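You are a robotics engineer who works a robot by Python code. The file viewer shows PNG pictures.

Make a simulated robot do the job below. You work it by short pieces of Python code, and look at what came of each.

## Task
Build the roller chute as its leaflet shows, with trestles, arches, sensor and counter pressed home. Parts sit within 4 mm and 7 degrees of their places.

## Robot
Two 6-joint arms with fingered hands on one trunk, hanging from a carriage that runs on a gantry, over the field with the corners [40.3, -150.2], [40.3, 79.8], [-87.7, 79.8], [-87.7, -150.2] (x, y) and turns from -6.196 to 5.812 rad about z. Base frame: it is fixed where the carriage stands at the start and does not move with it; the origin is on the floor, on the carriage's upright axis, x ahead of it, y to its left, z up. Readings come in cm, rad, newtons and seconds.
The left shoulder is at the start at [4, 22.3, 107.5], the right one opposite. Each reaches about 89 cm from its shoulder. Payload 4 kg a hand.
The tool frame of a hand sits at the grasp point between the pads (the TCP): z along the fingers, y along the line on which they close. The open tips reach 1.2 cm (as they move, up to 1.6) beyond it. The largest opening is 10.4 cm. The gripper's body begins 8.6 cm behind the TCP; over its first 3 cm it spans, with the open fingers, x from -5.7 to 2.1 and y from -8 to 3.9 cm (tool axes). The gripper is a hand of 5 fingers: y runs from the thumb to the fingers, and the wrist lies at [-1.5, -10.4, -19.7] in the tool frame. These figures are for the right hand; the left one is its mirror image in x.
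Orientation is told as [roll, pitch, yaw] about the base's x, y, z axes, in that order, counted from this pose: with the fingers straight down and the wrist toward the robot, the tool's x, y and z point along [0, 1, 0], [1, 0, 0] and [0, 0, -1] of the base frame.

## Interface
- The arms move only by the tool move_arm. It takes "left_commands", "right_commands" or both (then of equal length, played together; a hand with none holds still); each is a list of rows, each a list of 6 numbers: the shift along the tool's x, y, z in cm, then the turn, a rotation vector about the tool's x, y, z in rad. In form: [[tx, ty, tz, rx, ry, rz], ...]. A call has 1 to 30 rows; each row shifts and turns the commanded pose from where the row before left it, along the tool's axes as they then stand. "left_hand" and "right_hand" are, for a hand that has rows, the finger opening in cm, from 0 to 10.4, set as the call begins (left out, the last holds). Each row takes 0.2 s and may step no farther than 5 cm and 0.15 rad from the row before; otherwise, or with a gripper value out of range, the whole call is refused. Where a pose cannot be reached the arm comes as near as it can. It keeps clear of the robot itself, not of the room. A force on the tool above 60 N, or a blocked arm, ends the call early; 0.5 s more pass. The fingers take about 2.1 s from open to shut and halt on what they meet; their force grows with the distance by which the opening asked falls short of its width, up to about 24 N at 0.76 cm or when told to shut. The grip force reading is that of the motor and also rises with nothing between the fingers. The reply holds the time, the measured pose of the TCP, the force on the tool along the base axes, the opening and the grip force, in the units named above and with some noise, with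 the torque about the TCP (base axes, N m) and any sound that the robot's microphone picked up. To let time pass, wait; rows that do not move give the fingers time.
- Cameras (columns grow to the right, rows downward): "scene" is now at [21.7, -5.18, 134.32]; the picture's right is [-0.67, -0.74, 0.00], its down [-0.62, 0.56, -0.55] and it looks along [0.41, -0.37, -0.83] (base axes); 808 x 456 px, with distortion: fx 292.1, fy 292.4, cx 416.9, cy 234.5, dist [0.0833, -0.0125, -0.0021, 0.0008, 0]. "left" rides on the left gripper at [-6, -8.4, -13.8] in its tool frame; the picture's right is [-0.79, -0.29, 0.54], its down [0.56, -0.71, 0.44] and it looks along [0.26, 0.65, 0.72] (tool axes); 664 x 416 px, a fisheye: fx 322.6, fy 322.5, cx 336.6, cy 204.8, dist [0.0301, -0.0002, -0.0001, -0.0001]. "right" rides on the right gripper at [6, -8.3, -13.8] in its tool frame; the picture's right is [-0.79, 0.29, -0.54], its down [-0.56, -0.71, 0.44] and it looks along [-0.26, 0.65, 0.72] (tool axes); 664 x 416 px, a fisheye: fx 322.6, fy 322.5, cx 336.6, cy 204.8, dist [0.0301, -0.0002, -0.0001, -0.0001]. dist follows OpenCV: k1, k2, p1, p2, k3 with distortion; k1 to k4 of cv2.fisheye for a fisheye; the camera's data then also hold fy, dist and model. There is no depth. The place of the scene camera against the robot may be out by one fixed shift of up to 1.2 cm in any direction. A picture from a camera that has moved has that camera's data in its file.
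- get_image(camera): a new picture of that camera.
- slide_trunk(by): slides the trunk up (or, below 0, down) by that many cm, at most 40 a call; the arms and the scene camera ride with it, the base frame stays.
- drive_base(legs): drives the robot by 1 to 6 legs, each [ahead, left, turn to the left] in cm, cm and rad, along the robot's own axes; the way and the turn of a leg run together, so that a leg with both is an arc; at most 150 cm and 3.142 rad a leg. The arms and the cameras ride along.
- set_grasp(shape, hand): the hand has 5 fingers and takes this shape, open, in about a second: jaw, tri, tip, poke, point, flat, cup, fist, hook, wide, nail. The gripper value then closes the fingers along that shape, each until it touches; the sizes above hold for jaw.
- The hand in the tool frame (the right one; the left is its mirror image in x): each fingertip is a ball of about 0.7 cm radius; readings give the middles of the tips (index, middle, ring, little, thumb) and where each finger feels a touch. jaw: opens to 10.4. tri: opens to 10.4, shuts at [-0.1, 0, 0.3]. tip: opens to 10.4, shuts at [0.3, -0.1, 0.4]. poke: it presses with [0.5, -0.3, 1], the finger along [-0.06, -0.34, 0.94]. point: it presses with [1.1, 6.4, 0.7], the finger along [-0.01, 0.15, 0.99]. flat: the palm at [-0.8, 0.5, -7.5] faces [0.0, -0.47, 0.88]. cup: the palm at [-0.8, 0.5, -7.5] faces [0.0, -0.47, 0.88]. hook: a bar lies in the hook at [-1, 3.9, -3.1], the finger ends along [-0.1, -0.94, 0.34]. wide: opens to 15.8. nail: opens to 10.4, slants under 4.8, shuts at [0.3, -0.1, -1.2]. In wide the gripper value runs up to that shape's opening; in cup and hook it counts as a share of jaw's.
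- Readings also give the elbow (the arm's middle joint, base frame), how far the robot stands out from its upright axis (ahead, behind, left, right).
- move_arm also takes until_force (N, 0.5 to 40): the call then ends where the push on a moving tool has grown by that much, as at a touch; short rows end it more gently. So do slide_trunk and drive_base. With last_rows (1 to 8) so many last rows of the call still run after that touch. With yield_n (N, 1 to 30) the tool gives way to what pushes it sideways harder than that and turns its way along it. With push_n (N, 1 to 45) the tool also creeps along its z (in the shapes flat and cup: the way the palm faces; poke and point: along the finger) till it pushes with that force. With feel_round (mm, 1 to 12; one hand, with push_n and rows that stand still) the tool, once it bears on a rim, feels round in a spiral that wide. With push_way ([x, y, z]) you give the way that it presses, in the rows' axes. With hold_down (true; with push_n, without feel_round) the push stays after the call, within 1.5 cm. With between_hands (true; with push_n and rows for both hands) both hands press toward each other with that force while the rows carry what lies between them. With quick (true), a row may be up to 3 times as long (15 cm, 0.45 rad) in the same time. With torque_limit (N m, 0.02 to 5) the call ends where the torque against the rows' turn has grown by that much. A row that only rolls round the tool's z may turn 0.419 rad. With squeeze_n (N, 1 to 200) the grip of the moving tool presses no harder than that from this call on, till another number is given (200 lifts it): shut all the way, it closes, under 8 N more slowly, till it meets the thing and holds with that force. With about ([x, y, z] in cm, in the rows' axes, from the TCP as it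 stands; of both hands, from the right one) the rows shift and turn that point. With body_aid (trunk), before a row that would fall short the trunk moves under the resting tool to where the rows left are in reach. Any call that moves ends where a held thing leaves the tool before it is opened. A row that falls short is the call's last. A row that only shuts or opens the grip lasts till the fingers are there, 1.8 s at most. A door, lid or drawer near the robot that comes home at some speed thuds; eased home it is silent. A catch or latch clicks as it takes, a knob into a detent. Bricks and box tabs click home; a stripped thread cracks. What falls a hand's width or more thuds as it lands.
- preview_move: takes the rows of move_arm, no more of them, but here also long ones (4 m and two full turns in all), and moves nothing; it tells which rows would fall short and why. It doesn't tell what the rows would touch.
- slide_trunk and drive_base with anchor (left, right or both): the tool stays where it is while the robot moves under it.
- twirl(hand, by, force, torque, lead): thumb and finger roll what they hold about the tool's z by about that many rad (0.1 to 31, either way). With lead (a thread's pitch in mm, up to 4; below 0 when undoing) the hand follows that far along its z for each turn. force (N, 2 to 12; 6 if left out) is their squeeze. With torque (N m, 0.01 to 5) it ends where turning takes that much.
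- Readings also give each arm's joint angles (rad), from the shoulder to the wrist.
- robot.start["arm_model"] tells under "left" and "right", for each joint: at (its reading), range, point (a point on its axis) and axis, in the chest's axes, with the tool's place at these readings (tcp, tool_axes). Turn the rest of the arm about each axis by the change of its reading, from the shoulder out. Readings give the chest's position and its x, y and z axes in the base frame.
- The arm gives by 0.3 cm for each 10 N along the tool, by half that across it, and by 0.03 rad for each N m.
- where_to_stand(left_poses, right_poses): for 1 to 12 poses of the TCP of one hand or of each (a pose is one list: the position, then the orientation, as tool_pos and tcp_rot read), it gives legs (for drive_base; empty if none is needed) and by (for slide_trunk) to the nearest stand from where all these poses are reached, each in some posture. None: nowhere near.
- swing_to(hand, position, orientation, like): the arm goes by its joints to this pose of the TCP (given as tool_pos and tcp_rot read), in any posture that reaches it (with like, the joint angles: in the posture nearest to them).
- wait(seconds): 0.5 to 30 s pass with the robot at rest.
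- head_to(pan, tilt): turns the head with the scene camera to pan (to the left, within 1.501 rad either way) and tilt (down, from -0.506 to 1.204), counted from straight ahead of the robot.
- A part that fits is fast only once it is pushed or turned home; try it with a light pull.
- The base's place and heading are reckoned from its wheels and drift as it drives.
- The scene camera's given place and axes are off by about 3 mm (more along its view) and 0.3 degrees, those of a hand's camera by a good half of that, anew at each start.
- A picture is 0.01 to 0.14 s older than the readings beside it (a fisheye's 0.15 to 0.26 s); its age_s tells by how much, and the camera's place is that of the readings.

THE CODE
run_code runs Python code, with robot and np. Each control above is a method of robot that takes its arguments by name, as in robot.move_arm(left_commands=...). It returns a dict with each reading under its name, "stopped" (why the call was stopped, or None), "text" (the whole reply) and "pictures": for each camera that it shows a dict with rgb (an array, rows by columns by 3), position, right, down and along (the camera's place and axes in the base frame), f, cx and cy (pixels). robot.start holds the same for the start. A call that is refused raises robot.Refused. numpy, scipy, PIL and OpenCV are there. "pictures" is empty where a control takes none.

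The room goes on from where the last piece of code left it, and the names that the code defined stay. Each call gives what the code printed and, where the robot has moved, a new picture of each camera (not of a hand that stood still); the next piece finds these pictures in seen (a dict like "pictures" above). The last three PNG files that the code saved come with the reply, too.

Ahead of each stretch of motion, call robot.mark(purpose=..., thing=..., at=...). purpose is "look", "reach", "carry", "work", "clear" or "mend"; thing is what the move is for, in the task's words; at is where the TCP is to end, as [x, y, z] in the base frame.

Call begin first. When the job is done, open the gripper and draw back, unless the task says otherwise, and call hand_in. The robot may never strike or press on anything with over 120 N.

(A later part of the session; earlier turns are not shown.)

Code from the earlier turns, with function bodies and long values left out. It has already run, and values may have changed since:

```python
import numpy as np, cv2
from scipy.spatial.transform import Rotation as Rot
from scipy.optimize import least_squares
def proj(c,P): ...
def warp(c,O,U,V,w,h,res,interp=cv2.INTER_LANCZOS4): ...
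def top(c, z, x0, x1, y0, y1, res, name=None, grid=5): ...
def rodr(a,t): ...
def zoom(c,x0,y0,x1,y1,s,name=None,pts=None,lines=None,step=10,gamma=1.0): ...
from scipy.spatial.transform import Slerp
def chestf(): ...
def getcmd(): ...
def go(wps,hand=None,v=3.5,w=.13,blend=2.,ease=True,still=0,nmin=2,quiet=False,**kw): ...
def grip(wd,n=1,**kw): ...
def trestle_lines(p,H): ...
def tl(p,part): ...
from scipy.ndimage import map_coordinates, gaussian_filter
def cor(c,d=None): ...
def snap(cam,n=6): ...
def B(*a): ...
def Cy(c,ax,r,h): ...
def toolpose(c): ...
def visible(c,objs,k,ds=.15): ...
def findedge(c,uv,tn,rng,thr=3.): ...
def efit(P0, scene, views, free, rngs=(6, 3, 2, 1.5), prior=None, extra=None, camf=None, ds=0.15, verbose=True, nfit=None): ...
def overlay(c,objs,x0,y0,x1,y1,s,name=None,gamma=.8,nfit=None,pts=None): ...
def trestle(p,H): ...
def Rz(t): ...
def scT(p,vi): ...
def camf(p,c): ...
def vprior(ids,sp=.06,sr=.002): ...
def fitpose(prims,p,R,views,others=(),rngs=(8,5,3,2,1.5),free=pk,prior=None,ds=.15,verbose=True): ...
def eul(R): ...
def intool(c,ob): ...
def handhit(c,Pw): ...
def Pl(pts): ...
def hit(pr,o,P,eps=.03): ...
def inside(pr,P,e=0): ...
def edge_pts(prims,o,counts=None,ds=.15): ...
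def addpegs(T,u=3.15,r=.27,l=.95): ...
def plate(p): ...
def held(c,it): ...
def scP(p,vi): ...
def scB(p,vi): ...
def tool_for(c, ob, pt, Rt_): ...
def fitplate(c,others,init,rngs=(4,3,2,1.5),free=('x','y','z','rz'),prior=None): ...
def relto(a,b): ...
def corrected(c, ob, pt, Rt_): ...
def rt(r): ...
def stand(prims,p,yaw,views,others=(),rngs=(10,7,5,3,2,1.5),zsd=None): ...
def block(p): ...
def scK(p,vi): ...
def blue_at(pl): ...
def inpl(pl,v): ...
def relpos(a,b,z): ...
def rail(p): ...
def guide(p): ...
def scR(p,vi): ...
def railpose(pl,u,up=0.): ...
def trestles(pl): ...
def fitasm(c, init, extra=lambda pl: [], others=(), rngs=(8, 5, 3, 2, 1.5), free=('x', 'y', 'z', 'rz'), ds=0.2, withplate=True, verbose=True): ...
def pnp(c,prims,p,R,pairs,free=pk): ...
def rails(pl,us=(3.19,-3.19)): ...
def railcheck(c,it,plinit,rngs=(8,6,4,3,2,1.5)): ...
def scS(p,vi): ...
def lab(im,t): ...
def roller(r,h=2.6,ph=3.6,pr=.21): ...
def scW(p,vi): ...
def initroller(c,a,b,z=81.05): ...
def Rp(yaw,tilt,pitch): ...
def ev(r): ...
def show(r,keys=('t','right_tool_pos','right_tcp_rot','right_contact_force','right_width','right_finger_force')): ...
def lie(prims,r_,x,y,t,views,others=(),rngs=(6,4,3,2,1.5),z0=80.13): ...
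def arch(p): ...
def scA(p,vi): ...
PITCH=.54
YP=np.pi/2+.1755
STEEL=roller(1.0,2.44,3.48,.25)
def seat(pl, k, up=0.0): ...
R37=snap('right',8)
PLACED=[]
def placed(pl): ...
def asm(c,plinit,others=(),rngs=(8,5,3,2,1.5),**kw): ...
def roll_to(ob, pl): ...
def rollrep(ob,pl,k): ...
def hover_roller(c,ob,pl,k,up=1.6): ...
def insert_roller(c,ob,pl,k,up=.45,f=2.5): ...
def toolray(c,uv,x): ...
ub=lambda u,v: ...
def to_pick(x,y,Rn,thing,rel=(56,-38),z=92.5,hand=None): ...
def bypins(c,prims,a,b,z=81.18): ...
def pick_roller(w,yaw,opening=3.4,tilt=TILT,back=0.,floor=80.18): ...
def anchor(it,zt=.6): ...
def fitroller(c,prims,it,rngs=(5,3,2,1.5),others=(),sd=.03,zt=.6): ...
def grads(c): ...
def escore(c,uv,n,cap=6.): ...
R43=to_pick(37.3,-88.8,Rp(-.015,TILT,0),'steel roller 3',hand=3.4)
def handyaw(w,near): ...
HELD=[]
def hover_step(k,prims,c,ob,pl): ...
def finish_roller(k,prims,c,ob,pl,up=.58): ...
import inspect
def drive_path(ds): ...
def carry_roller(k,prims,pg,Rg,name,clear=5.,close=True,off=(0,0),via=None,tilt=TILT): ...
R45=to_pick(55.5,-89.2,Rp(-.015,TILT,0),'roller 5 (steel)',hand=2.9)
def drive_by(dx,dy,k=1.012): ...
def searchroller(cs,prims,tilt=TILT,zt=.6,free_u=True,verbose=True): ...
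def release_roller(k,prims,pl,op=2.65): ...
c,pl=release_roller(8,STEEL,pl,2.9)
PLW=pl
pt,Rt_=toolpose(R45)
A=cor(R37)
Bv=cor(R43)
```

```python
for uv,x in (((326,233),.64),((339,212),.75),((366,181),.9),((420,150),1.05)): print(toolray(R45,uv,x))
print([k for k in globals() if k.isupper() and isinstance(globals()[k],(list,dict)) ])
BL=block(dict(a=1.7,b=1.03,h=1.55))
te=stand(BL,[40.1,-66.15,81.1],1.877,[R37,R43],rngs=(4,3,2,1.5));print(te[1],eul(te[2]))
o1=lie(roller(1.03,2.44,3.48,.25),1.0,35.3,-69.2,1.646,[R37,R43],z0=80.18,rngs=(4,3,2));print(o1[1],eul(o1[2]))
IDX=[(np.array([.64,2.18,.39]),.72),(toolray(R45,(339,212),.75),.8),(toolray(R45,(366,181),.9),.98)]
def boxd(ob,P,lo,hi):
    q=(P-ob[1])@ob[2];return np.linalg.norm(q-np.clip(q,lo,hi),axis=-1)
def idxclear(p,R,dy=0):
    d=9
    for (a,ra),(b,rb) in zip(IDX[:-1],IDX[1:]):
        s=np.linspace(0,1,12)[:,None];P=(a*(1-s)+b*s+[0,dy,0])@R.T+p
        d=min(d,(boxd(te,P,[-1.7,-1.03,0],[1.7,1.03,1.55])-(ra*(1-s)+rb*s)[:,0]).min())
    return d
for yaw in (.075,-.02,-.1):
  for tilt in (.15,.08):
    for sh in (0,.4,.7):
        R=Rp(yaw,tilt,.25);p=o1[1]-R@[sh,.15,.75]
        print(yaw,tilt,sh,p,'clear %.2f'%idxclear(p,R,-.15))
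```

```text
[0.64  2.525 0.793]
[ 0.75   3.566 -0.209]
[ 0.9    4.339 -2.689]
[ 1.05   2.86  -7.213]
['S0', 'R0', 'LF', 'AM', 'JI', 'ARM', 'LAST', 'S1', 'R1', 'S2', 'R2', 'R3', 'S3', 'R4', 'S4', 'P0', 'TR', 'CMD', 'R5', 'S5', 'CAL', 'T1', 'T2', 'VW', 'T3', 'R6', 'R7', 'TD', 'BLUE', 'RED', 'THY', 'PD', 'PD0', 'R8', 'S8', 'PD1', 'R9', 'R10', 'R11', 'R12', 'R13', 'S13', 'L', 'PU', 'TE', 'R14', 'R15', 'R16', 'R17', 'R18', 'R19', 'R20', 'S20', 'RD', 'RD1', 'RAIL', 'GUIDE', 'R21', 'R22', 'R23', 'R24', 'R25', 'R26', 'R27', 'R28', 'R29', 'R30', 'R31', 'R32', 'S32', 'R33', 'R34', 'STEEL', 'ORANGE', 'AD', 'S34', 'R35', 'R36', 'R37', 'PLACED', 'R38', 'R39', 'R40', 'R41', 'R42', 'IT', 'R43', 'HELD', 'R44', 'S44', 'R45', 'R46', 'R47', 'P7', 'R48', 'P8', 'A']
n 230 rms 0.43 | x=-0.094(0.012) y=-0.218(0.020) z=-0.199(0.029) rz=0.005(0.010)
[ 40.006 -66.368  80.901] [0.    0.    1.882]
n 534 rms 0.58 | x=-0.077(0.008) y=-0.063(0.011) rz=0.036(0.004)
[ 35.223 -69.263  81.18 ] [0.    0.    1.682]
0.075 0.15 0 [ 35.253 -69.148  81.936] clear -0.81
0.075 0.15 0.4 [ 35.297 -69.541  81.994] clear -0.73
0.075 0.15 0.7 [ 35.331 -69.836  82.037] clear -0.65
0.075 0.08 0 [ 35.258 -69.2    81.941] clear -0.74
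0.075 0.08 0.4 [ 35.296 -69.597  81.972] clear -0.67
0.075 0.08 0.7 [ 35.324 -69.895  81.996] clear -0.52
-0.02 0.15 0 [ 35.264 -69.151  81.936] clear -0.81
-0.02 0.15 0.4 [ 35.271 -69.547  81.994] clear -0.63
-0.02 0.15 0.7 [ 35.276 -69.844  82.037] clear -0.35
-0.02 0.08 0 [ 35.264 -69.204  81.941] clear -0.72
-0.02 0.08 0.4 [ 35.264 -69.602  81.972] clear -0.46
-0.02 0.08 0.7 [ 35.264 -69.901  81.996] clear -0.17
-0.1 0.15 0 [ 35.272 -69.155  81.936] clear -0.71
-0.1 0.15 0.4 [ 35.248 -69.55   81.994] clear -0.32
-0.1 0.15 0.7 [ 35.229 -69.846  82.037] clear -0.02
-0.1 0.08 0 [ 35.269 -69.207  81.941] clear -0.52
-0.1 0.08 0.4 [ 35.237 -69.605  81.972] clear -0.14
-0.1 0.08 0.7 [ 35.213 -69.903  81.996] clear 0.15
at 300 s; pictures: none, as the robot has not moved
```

```python
IDX=[(np.array([.70,2.2,.39]),.72),(toolray(R45,(339,212),.88),.8),(toolray(R45,(366,181),1.03),.98)];print(IDX)
def grasp9(o,yaw,tilt,pitch,sh,zt,b):
    R=Rp(yaw,tilt,pitch);ax=o[2][:,0];q=o[1]-sh*ax
    return q-R@[0,b,zt],R
for yaw in (.03,-.03,-.08):
  for tilt in (0,-.1,-.18):
    for sh in (.5,.75,.9):
        p,R=grasp9(o1,yaw,tilt,.21,sh,.78,.3)
        print(yaw,tilt,sh,p,'clear %.2f'%idxclear(p,R,0),'mid z %.2f thumb z %.2f'%((p+R@[-.97,2.2,.34])[2],(p+R@[0,-1.32,.28])[2]))
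```

```text
[(array([0.7 , 2.2 , 0.39]), 0.72), (array([ 0.88 ,  3.266, -0.549]), 0.8), (array([ 1.03 ,  4.011, -2.975]), 0.98)]
0.03 0 0.5 [ 35.148 -69.764  82.005] clear -0.08 mid z 81.21 thumb z 82.01
0.03 0 0.75 [ 35.176 -70.012  82.005] clear 0.05 mid z 81.21 thumb z 82.01
0.03 0 0.9 [ 35.193 -70.161  82.005] clear 0.15 mid z 81.21 thumb z 82.01
0.03 -0.1 0.5 [ 35.15  -69.841  82.002] clear 0.09 mid z 81.12 thumb z 82.00
0.03 -0.1 0.75 [ 35.178 -70.09   82.002] clear 0.26 mid z 81.12 thumb z 82.00
0.03 -0.1 0.9 [ 35.194 -70.239  82.002] clear 0.37 mid z 81.12 thumb z 82.00
0.03 -0.18 0.5 [ 35.15  -69.903  81.993] clear 0.23 mid z 81.04 thumb z 82.00
0.03 -0.18 0.75 [ 35.178 -70.152  81.993] clear 0.41 mid z 81.04 thumb z 82.00
0.03 -0.18 0.9 [ 35.194 -70.301  81.993] clear 0.53 mid z 81.04 thumb z 82.00
-0.03 0 0.5 [ 35.148 -69.756  82.005] clear 0.02 mid z 81.21 thumb z 82.01
-0.03 0 0.75 [ 35.176 -70.004  82.005] clear 0.19 mid z 81.21 thumb z 82.01
-0.03 0 0.9 [ 35.193 -70.153  82.005] clear 0.31 mid z 81.21 thumb z 82.01
-0.03 -0.1 0.5 [ 35.145 -69.833  82.002] clear 0.22 mid z 81.12 thumb z 82.00
-0.03 -0.1 0.75 [ 35.173 -70.082  82.002] clear 0.42 mid z 81.12 thumb z 82.00
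-0.03 -0.1 0.9 [ 35.19  -70.231  82.002] clear 0.54 mid z 81.12 thumb z 82.00
-0.03 -0.18 0.5 [ 35.141 -69.895  81.993] clear 0.39 mid z 81.04 thumb z 82.00
-0.03 -0.18 0.75 [ 35.169 -70.144  81.993] clear 0.59 mid z 81.04 thumb z 82.00
-0.03 -0.18 0.9 [ 35.186 -70.293  81.993] clear 0.72 mid z 81.04 thumb z 82.00
-0.08 0 0.5 [ 35.149 -69.749  82.005] clear 0.14 mid z 81.21 thumb z 82.01
-0.08 0 0.75 [ 35.176 -69.998  82.005] clear 0.34 mid z 81.21 thumb z 82.01
-0.08 0 0.9 [ 35.193 -70.147  82.005] clear 0.46 mid z 81.21 thumb z 82.01
-0.08 -0.1 0.5 [ 35.142 -69.827  82.002] clear 0.36 mid z 81.12 thumb z 82.00
-0.08 -0.1 0.75 [ 35.169 -70.075  82.002] clear 0.57 mid z 81.12 thumb z 82.00
-0.08 -0.1 0.9 [ 35.186 -70.224  82.002] clear 0.70 mid z 81.12 thumb z 82.00
-0.08 -0.18 0.5 [ 35.135 -69.888  81.993] clear 0.54 mid z 81.04 thumb z 82.00
-0.08 -0.18 0.75 [ 35.163 -70.137  81.993] clear 0.74 mid z 81.04 thumb z 82.00
-0.08 -0.18 0.9 [ 35.179 -70.286  81.993] clear 0.87 mid z 81.04 thumb z 82.00
at 300 s; pictures: none, as the robot has not moved
```

```python
R49=to_pick(35.2,-70.1,Rp(-.02,-.12,.21),'roller 9 (orange)',z=91.8)
overlay(R49,[o1,te],140,170,360,380,5,'a.png');print(R49['tips'])
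```

```text
t=303.2; tool_pos=[47.5, -8.58, 91.91]; tcp_rot=[0.117, 0.213, -0.019]; contact_force=[-0.3, -0.6, -0.4]; width=2.87; finger_force=0.1
t=306.9; tool_pos=[35.21, -70.54, 91.72]; tcp_rot=[0.117, 0.214, -0.027]; contact_force=[-0.7, 0.0, -0.3]; width=2.87; finger_force=0.0
[[0.72, 2.2, 0.36], [-1.0, 2.11, 0.36], [-2.61, -0.69, -5.58], [-4.15, -0.84, -6.25], [0.01, -2.3, 0.34]]
at 307 s; pictures: scene, right, left, a.png
```

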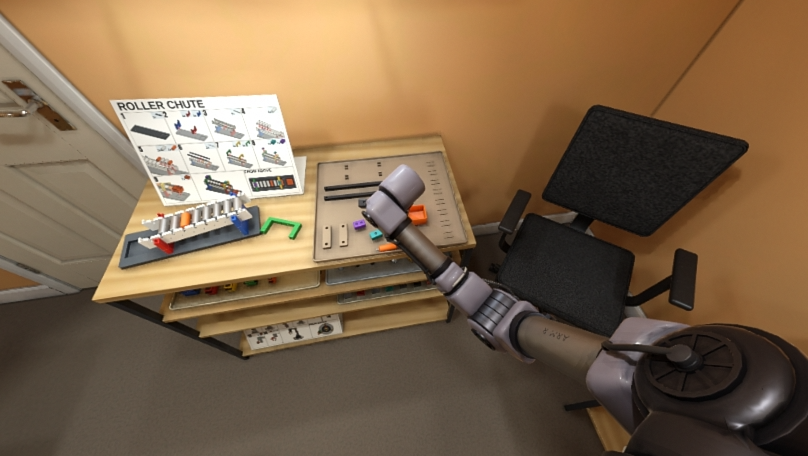

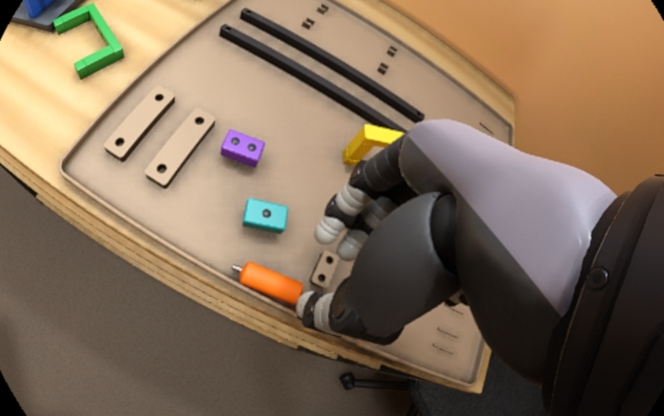

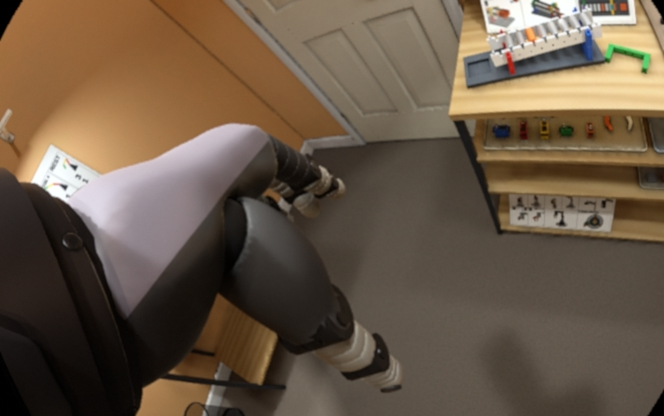

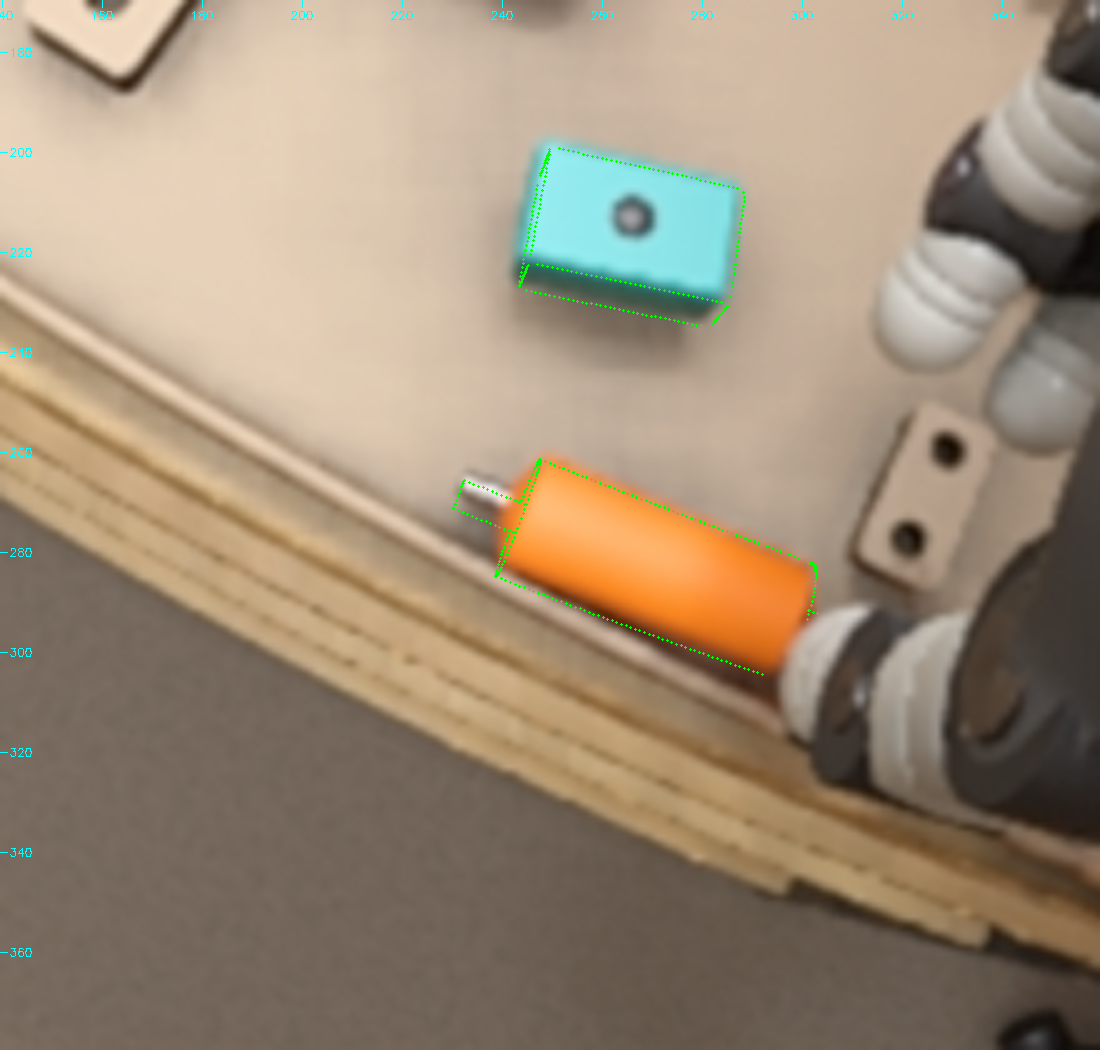

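```python
OR2=roller(1.0,2.44,3.48,.25)
te=fitpose(BL,[40.1,-66.25,81.05],te[2],[R49],rngs=(4,3,2,1.5),free=('x','y','rz'),ds=.08);print(te[1],eul(te[2]))
o1=lie(OR2,1.0,35.35,-69.2,1.67,[R49],z0=80.18,rngs=(4,3,2,1.5));print(o1[1],eul(o1[2]))
pg,Rg=grasp9(o1,-.02,-.12,.21,.7,.78,.3);print(pg,idxclear(pg,Rg))
robot.mark(purpose='reach',thing='roller 9 (orange)',at=pg.tolist())
r=go([(pg+[0,0,2.3],Rg)],v=2.5,still=1)
R50=snap('right',8)
te2=fitpose(BL,te[1],te[2],[R50],rngs=(4,3,2,1.5),free=('x','y','rz'),ds=.08);print(te2[1],eul(te2[2]))
o2=lie(OR2,1.0,o1[1][0],o1[1][1],eul(o1[2])[2],[R50],z0=80.18,rngs=(4,3,2,1.5));print(o2[1],eul(o2[2]))
overlay(R50,[o2,te2],200,130,400,340,5,'a.png')
```

```text
n 235 rms 0.32 | x=-0.097(0.009) y=0.031(0.011) rz=-0.010(0.008)
[ 40.003 -66.219  81.05 ] [0.    0.    1.872]
n 260 rms 0.47 | x=-0.037(0.011) y=0.010(0.013) rz=0.005(0.006)
[ 35.313 -69.19   81.18 ] [0.    0.    1.675]
[ 35.251 -69.977  82.   ] 0.38918684651127555
t=308.2; tool_pos=[35.04, -70.11, 84.33]; tcp_rot=[0.12, 0.213, -0.021]; contact_force=[0.2, -0.3, 0.0]; width=2.87; finger_force=0.0
n 232 rms 0.34 | x=0.062(0.008) y=0.080(0.008) rz=0.006(0.007)
[ 40.065 -66.139  81.05 ] [0.    0.    1.878]
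n 222 rms 0.48 | x=0.064(0.008) y=-0.013(0.011) rz=-0.023(0.004)
[ 35.377 -69.203  81.18 ] [0.    0.    1.651]
at 308 s; pictures: scene, right, a.png
```

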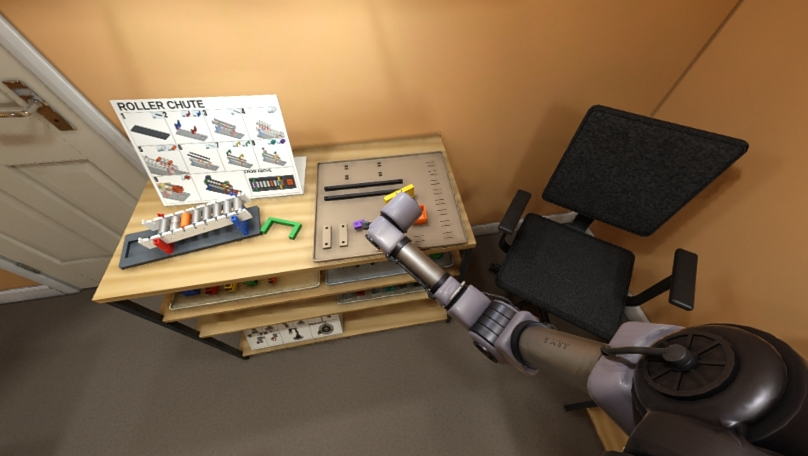

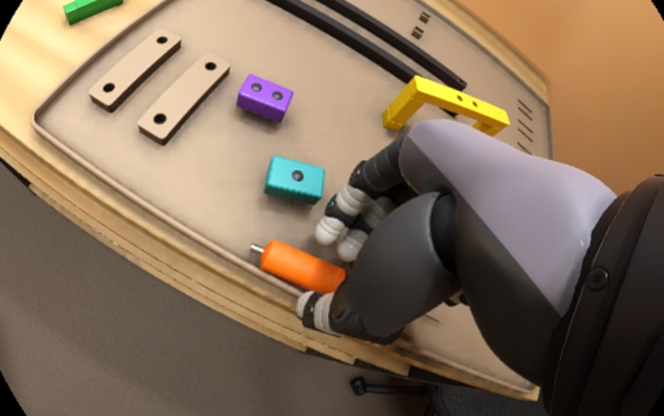

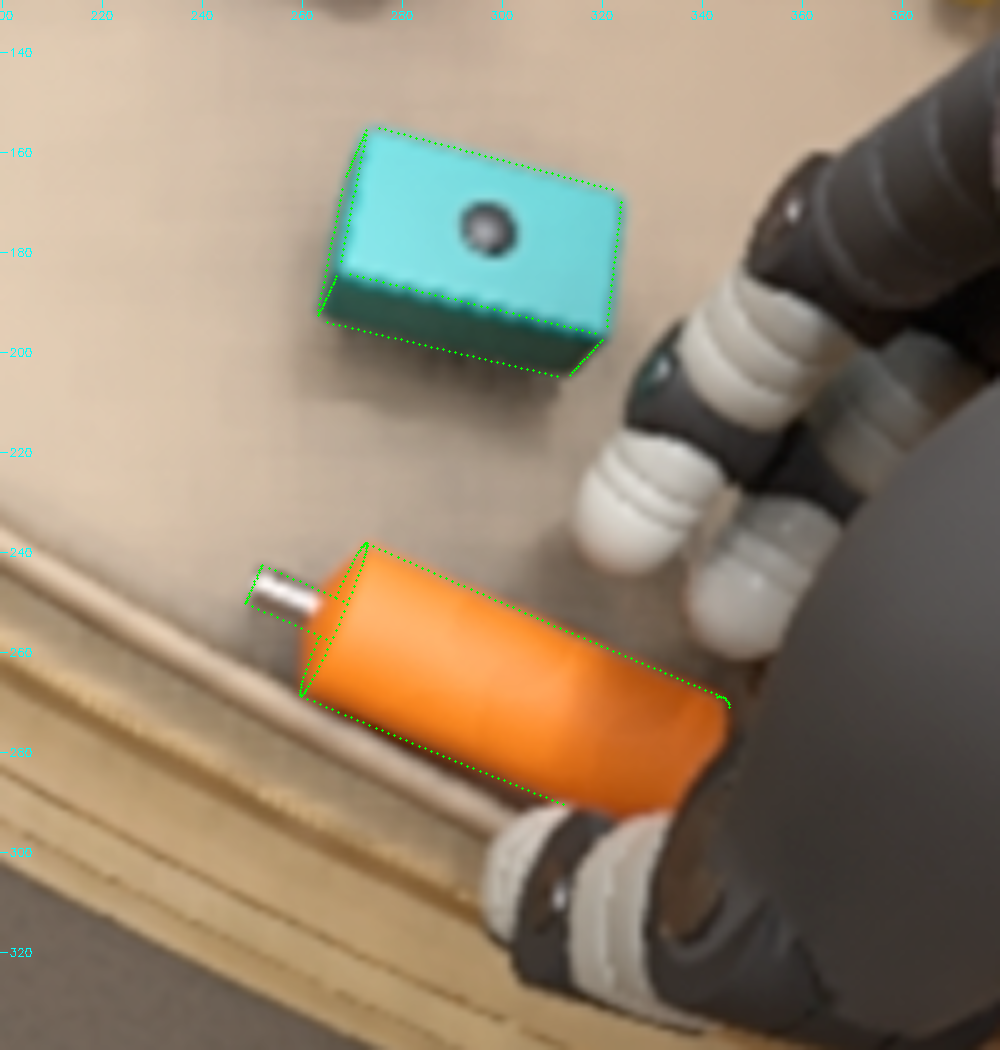

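```python
te=te2;pg,Rg=grasp9(o2,-.02,-.12,.21,.7,.78,.22)
d=getcmd()[0]-toolpose(R50)[0];print(pg,d,idxclear(pg,Rg))
pg=pg+d*[.5,.5,0]
r=go([(pg+[0,0,1.5],Rg),(pg,Rg)],v=.4,until_force=3,ease=False,blend=0);print(r.get('right_touch'))
R51=snap('right',6)
te3=fitpose(BL,te[1],te[2],[R51],rngs=(4,3,2,1.5),free=('x','y','rz'),ds=.08);print(te3[1],eul(te3[2]))
o3=lie(OR2,1.0,o2[1][0],o2[1][1],eul(o2[2])[2],[R51],z0=80.18,rngs=(4,3,2,1.5));print(o3[1],eul(o3[2]),intool(R51,o3)[0])
overlay(R51,[o3,te3],200,130,400,340,5,'a.png')
```

```text
[ 35.377 -69.993  81.983] [ 0.13  -0.077  0.065] 0.45494240522148455
t=310.4; tool_pos=[35.41, -69.98, 81.98]; tcp_rot=[0.12, 0.212, -0.021]; contact_force=[-0.5, 0.7, -0.2]; width=2.91; finger_force=0.0
[None, [-1.39, 1.93, 1.12], None, None, None]
n 234 rms 0.38 | x=-0.093(0.008) y=-0.069(0.008) rz=-0.001(0.007)
[ 39.972 -66.208  81.05 ] [0.    0.    1.877]
n 200 rms 0.49 | x=-0.079(0.008) y=-0.096(0.010) rz=0.010(0.006)
[ 35.297 -69.299  81.18 ] [0.    0.    1.661] [0.6   0.067 1.072]
at 310 s; pictures: scene, right, a.png
```

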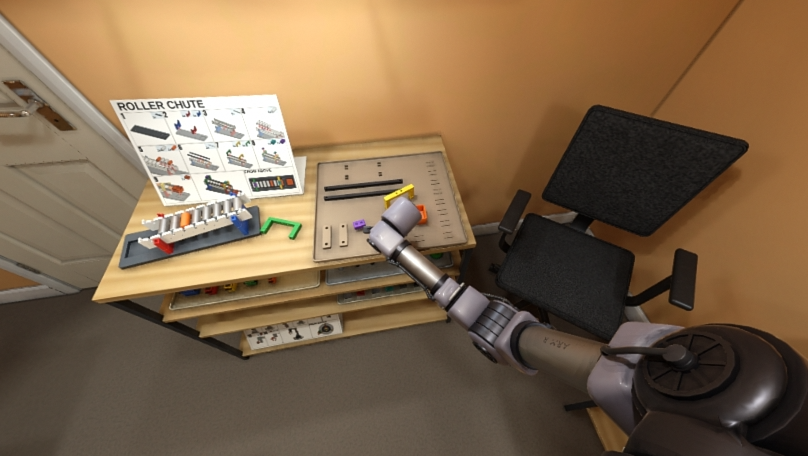

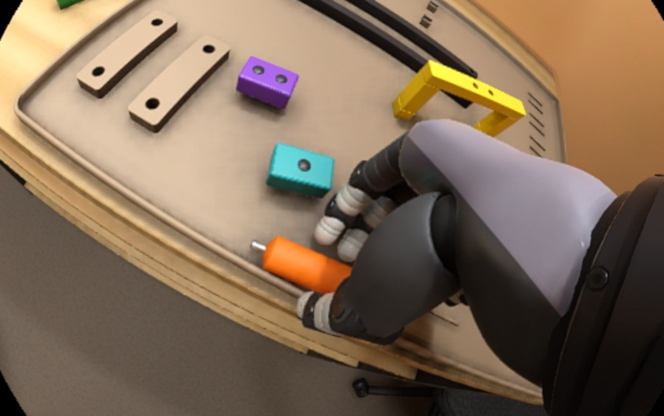

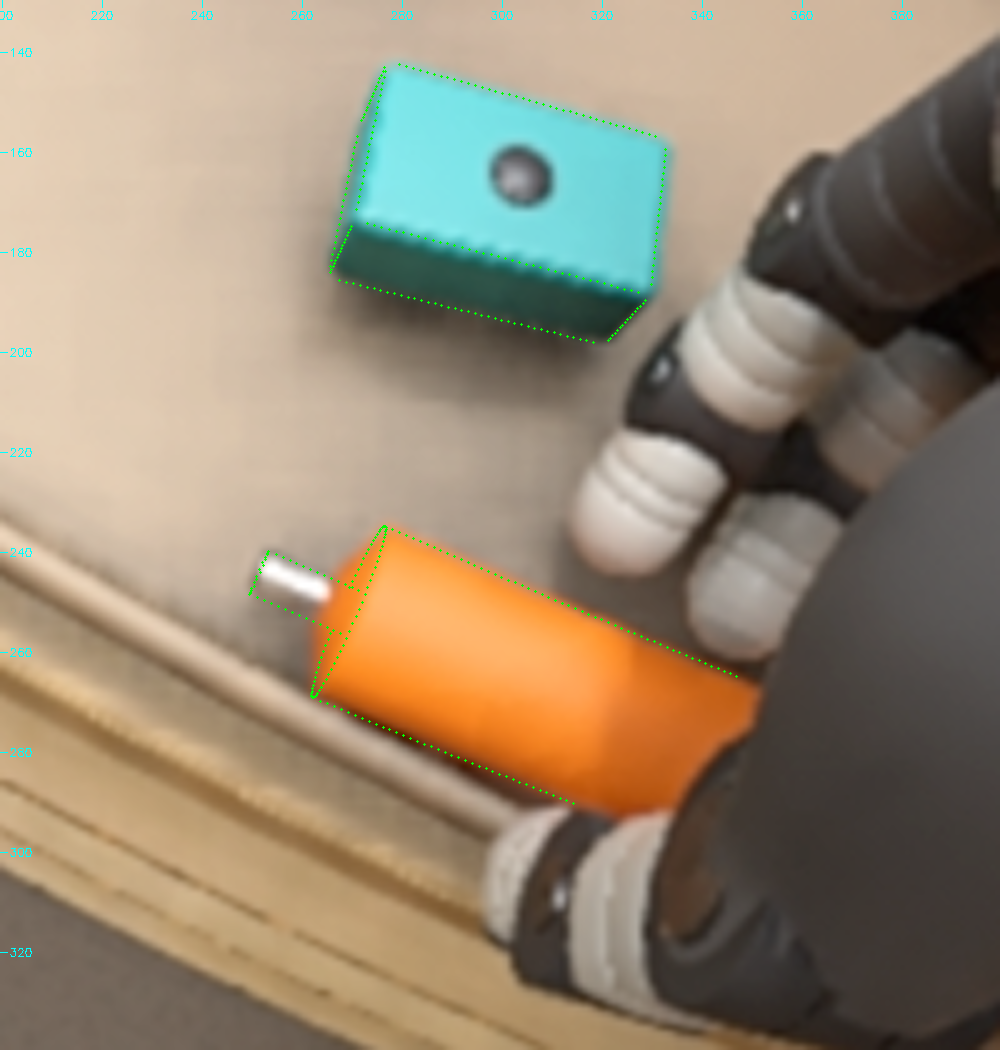

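```python
r=grip(0,squeeze_n=10)
c=snap('right',6);zoom(c,200,130,400,340,5,'a.png')
```

```text
t=311.7; tool_pos=[35.4, -69.97, 82.0]; tcp_rot=[0.12, 0.213, -0.021]; contact_force=[-1.3, -0.4, 3.3]; width=1.25; finger_force=9.8
[[0.68, 1.34, 0.38], [-0.96, 1.55, 0.35], [-2.62, -0.76, -5.75], [-4.27, -0.9, -6.33], [0.03, -1.49, 0.39]] [('right_touch', [[0.66, 0.84, 0.44], [-0.95, 1.01, 0.56], None, None, [0.04, -1.1, 0.62]])]
at 312 s; pictures: scene, right, a.png
```

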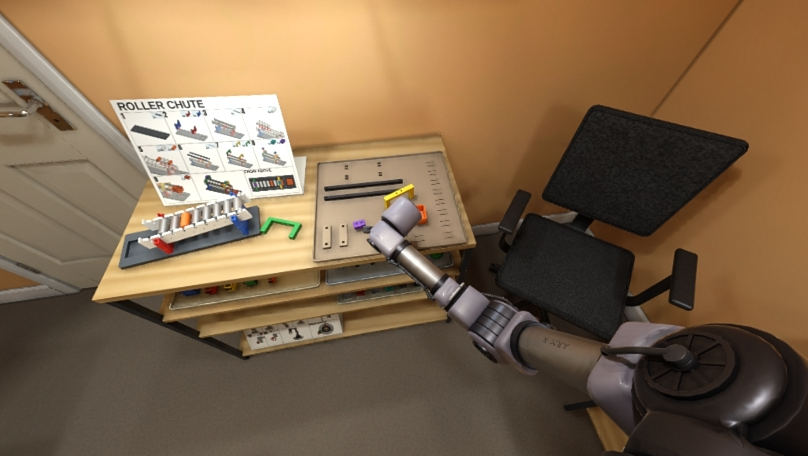

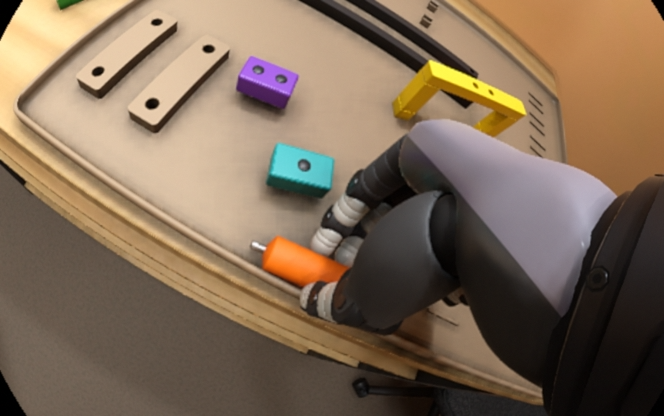

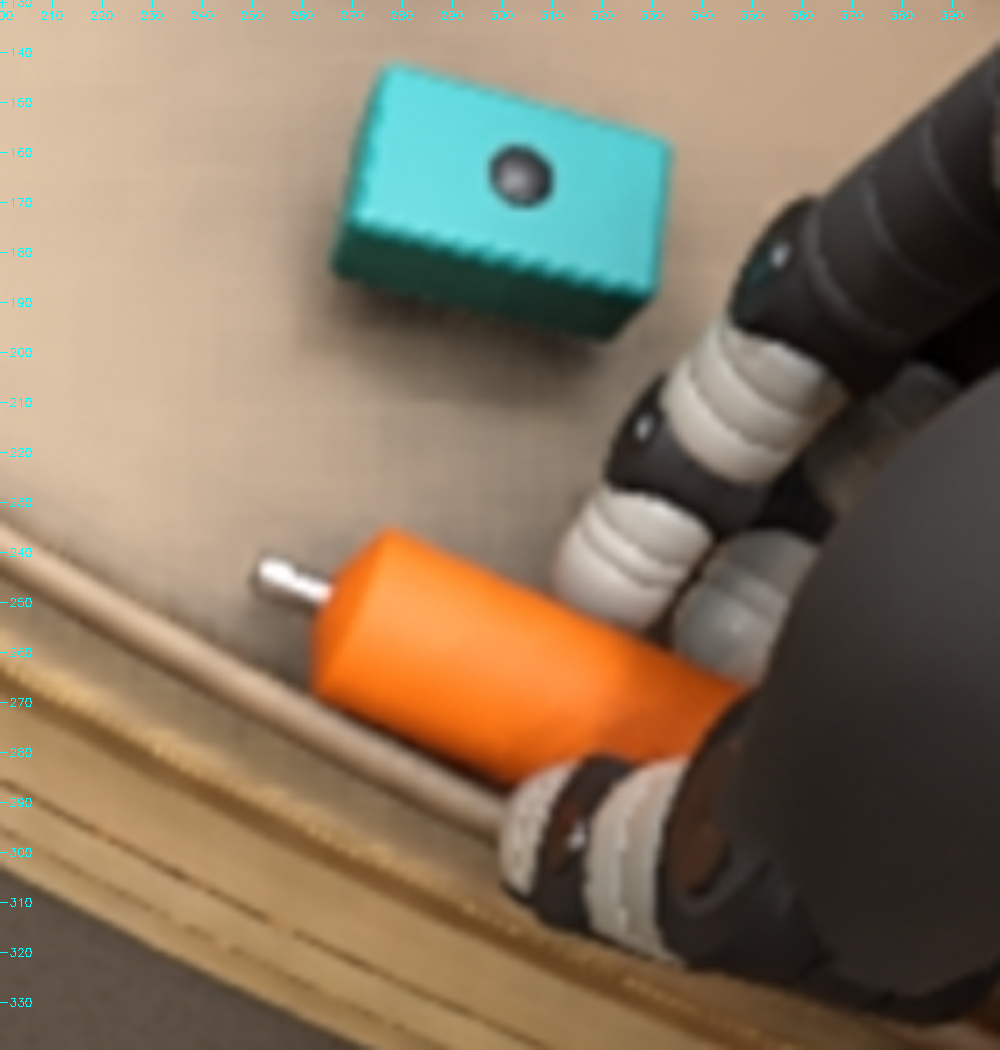

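```python
tg=seat(PLW,9);robot.mark(purpose='carry',thing='roller 9 (orange)',at=seat(PLW,9,.6).tolist())
pg=getcmd()[0]
r=go([(pg+[.1,0,1.5],Rg)],v=.6,ease=False);print(r.get('right_touch'),r['right_fingertips'])
t=r.get('right_touch');assert t and t[0] and t[1] and t[4]
R52=snap('right',6)
T9=-.12
Rc=Rp(YP+.1,T9,PITCH);ph=relpos(57,-38,92.5)
Rm=Slerp([0,1],Rot.from_matrix([Rg,Rc]))(.15).as_matrix()
r=go([(pg+[0,0,5],Rg),(pg+[0,0,8],Rm),(ph,Rc)],v=2.5,w=.14);print(r.get('right_touch'))
assert r['right_width']>.8 and not r['stopped']
HELD[:]=[snap('right',6)]
r=drive_by(*(tg[:2]-ph[:2]));print(r.get('right_touch'))
c=snap('right',8);HELD.append(c)
zoom(R52,220,200,380,320,6,'b.png');zoom(c,220,200,380,320,6,'a.png')
```

```text
t=312.7; tool_pos=[35.45, -69.92, 83.61]; tcp_rot=[0.12, 0.212, -0.021]; contact_force=[-0.2, -0.2, 1.1]; width=1.14; finger_force=10.5
[[0.59, 0.9, 0.54], [-1.0, 0.91, 0.51], None, None, [-0.03, -0.88, 0.45]] [[0.68, 1.34, 0.38], [-0.96, 1.55, 0.35], [-2.73, -0.59, -6.53], [-4.34, -0.82, -6.92], [0.04, -1.41, 0.41]]
t=316.4; tool_pos=[35.86, -69.98, 92.55]; tcp_rot=[0.118, 0.542, 1.847]; contact_force=[-0.4, 0.1, -1.3]; width=1.08; finger_force=9.8
[[0.58, 0.85, 0.5], [-0.97, 0.88, 0.43], None, None, [-0.07, -0.94, 0.48]]
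t=320.1; tool_pos=[48.15, -5.21, 92.52]; tcp_rot=[0.119, 0.541, 1.841]; contact_force=[1.3, 0.4, 0.4]; width=1.02; finger_force=9.9
[[0.64, 0.98, 0.5], [-1.0, 1.01, 0.52], None, None, [-0.02, -0.97, 0.48]]
at 320 s; pictures: scene, right, left, b.png, a.png
```

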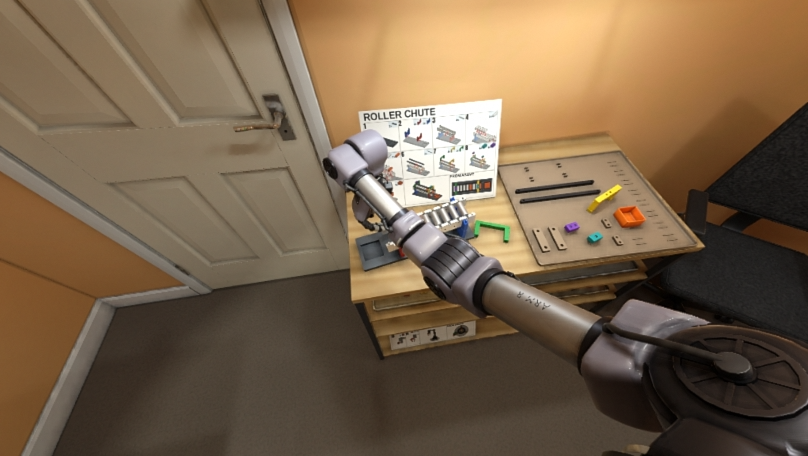

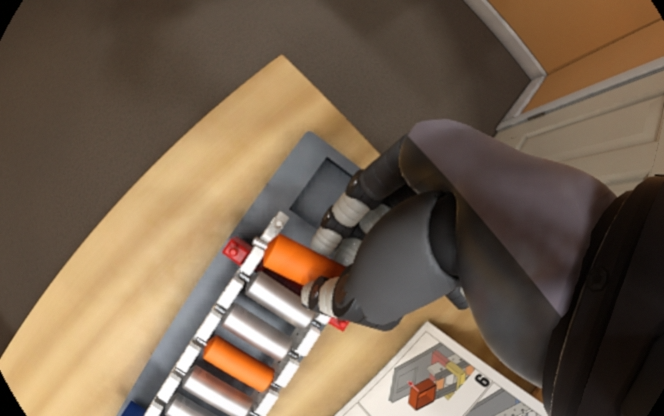

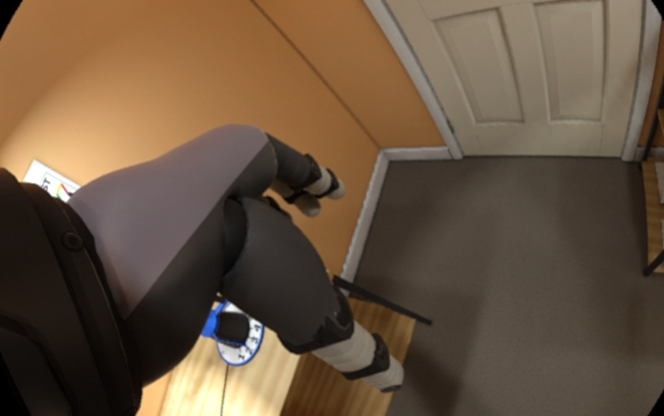

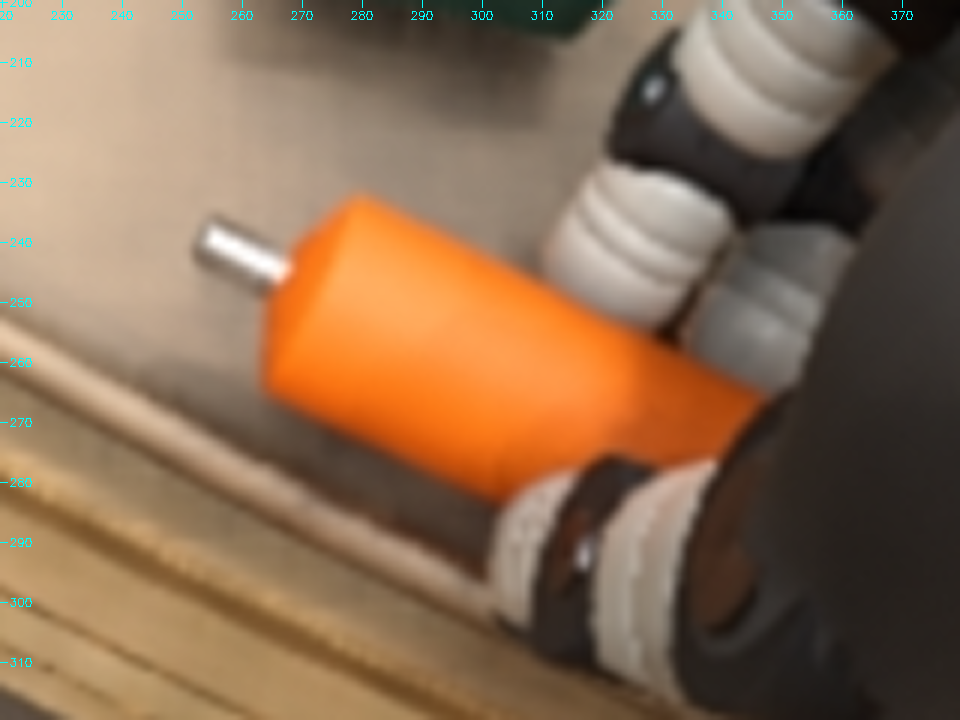

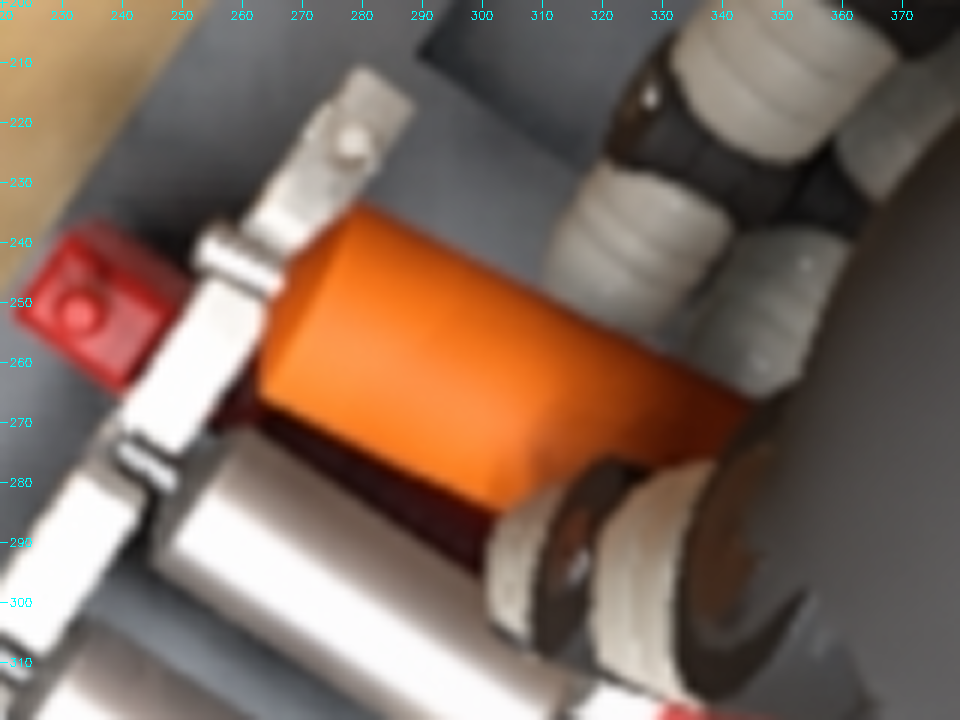

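```python
_src=inspect.getsource(searchroller).replace("free_u=True,verbose=True):","free_u=True,verbose=True,a0=0.):").replace("(a,b0+b,v,0)","(a0+a,b0+b,v,0)").replace("pose_(0,b0,0)","pose_(a0,b0,0)")
exec(_src)
OR3=[Cy((0,0,0),0,1.02,2.33),Cy((0,0,0),0,.25,3.48)]
ob=searchroller([R52]+HELD,OR3,tilt=T9,zt=.85,a0=.65);pl=asm(c,PLW,[ob],rngs=(10,7,5,3,2,1.5));print(pl[1],eul(pl[2])[2]);rollrep(ob,pl,9)
overlay(c,[ob,pl]+trestles(pl)+rails(pl)+placed(pl),190,120,400,360,5,'a.png')
```

```text
joint [ 0.766  0.017 -0.053 -0.014] score [1.172 1.183 1.668]
  single 0 [ 0.778  0.045 -0.06   0.006]
  single 1 [ 0.789  0.037 -0.036 -0.049]
  single 2 [ 0.727 -0.04  -0.006 -0.062]
n 917 rms 0.38 | x=0.068(0.005) y=-0.086(0.008) z=0.111(0.023) rz=-0.001(0.001)
[ 51.944 -26.925  81.296] 0.1760390730993637
roller 9 centre [-0.642 -0.065  5.789]  near pin [-0.54   5.787]  far pin [0.411 5.791]
at 320 s; pictures: a.png
```

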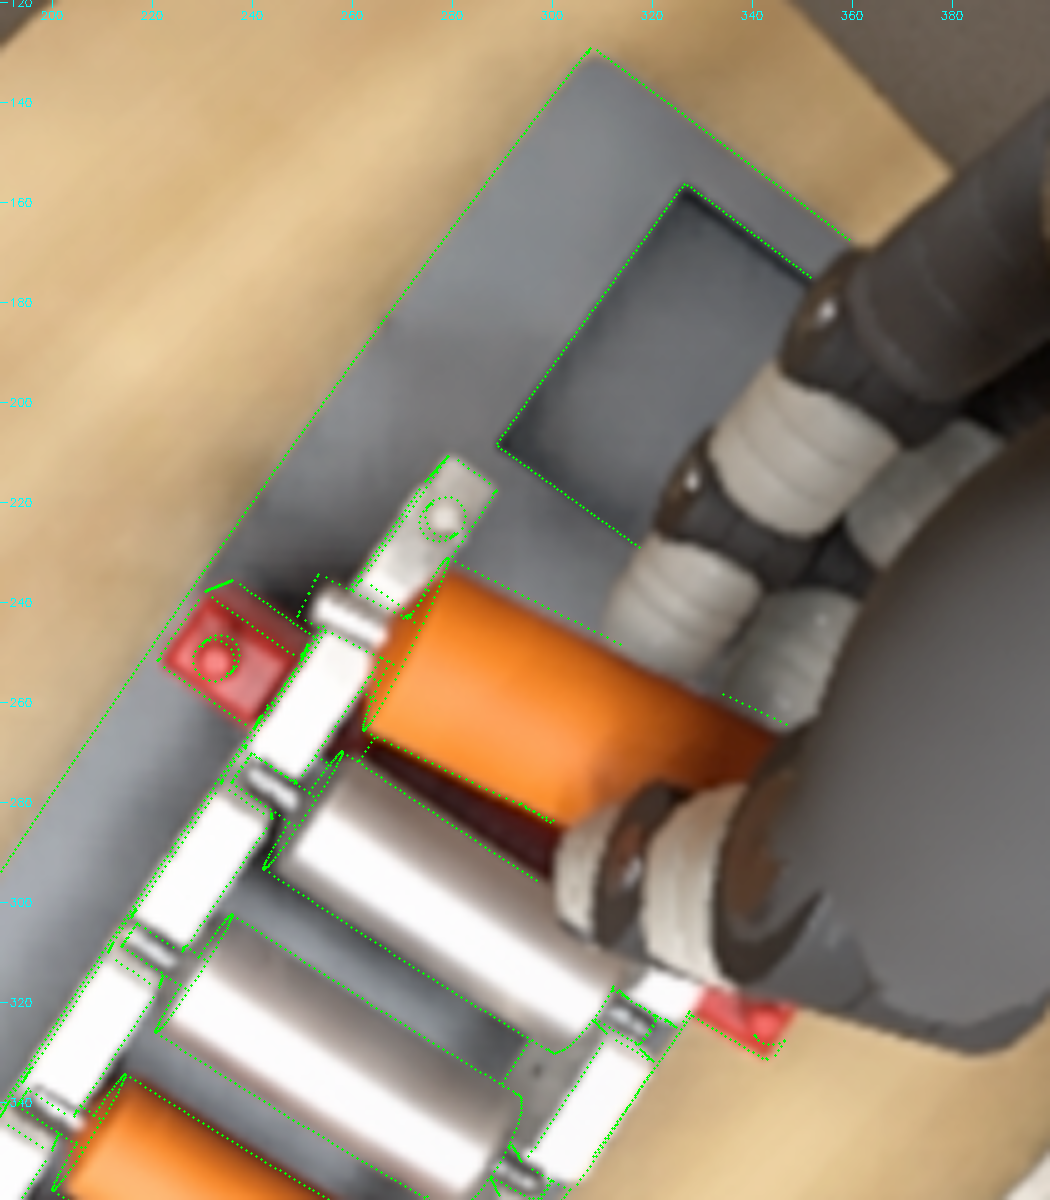

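```python
def orangefit(c,x0,tilt,zt,r_=1.0,show_=None):
    cc=cor(c);pt_,Rt_=toolpose(c);A0=rodr([0,1,0],tilt)
    im=c['rgb'].astype(float);O_=gaussian_filter((im[...,0]-im[...,2])/(im.sum(2)+60),.6)
    def pose_(a,b,v,u=0.): return pt_+Rt_@np.array([a,b,zt]),Rt_@A0@rodr([0,0,1],v)@rodr([0,1,0],u)
    def sil(x,r_,S):
        p,R=pose_(*x);ax=R[:,0];o=cc['position']-p;o=o-(o@ax)*ax;d=np.linalg.norm(o);e1=o/d;e2=np.cross(ax,e1);ca=r_/d
        return [proj(cc,p+np.outer(s,ax)+r_*(ca*e1+sg*np.sqrt(1-ca*ca)*e2)) for sg,s in S]
    S=[(1,np.linspace(-1.2,2.1,30)),(-1,np.linspace(-1.2,2.1,30))];U=sil(x0,r_,S);E=[];SS=[]
    for (sg,s),uv,other in zip(S,U,U[::-1]):
        n=uv-other;n/=np.linalg.norm(n,axis=1)[:,None];t=np.arange(-4,4.01,.1);e=[];ss=[]
        for q,m,s1 in zip(uv,n,s):
            P=q+t[:,None]*m;v=map_coordinates(O_,P[:,::-1].T,order=1);g=-np.gradient(v)
            if v[:15].mean()>.3 and v[-10:].mean()<.2: e.append(P[g.argmax()]);ss.append(s1)
        E.append(np.array(e));SS.append((sg,np.array(ss)))
    def res(y):
        U=sil([x0[0],y[0],y[1],y[2]],y[3],SS);o=[]
        for uv,e in zip(U,E):
            tn=uv[-1]-uv[0];tn/=np.linalg.norm(tn);o.append((uv-e)@[-tn[1],tn[0]])
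        return np.r_[np.concatenate(o),y[2]/.03,(y[1]+.04)/.05]
    s=least_squares(res,[x0[1],x0[2],x0[3],r_],loss='soft_l1',f_scale=.4);print([len(e) for e in E],s.x,np.sqrt(np.mean(s.fun**2)))
    return (OR3,)+pose_(x0[0],*s.x[:3])
for k in [R52]+HELD: ob=orangefit(k,[.68,0,-.04,-.02],T9,.85)
overlay(c,[ob],220,200,380,320,6,'a.png');rollrep(ob,pl,9)
overlay(R52,[orangefit(R52,[.68,0,-.04,-.02],T9,.85)],220,200,380,320,6,'b.png')
```

```text
[29, 19] [ 0.037 -0.054 -0.002  0.99 ] 0.4703673622866685
[30, 20] [ 0.054 -0.065 -0.009  0.935] 0.4309879075384253
[30, 6] [-0.12  -0.048  0.     1.018] 0.35642028818123417
roller 9 centre [-0.545 -0.185  5.839]  near pin [-0.624  5.871]  far pin [0.255 5.807]
[29, 19] [ 0.037 -0.054 -0.002  0.99 ] 0.4703673622866685
at 320 s; pictures: a.png, b.png
```

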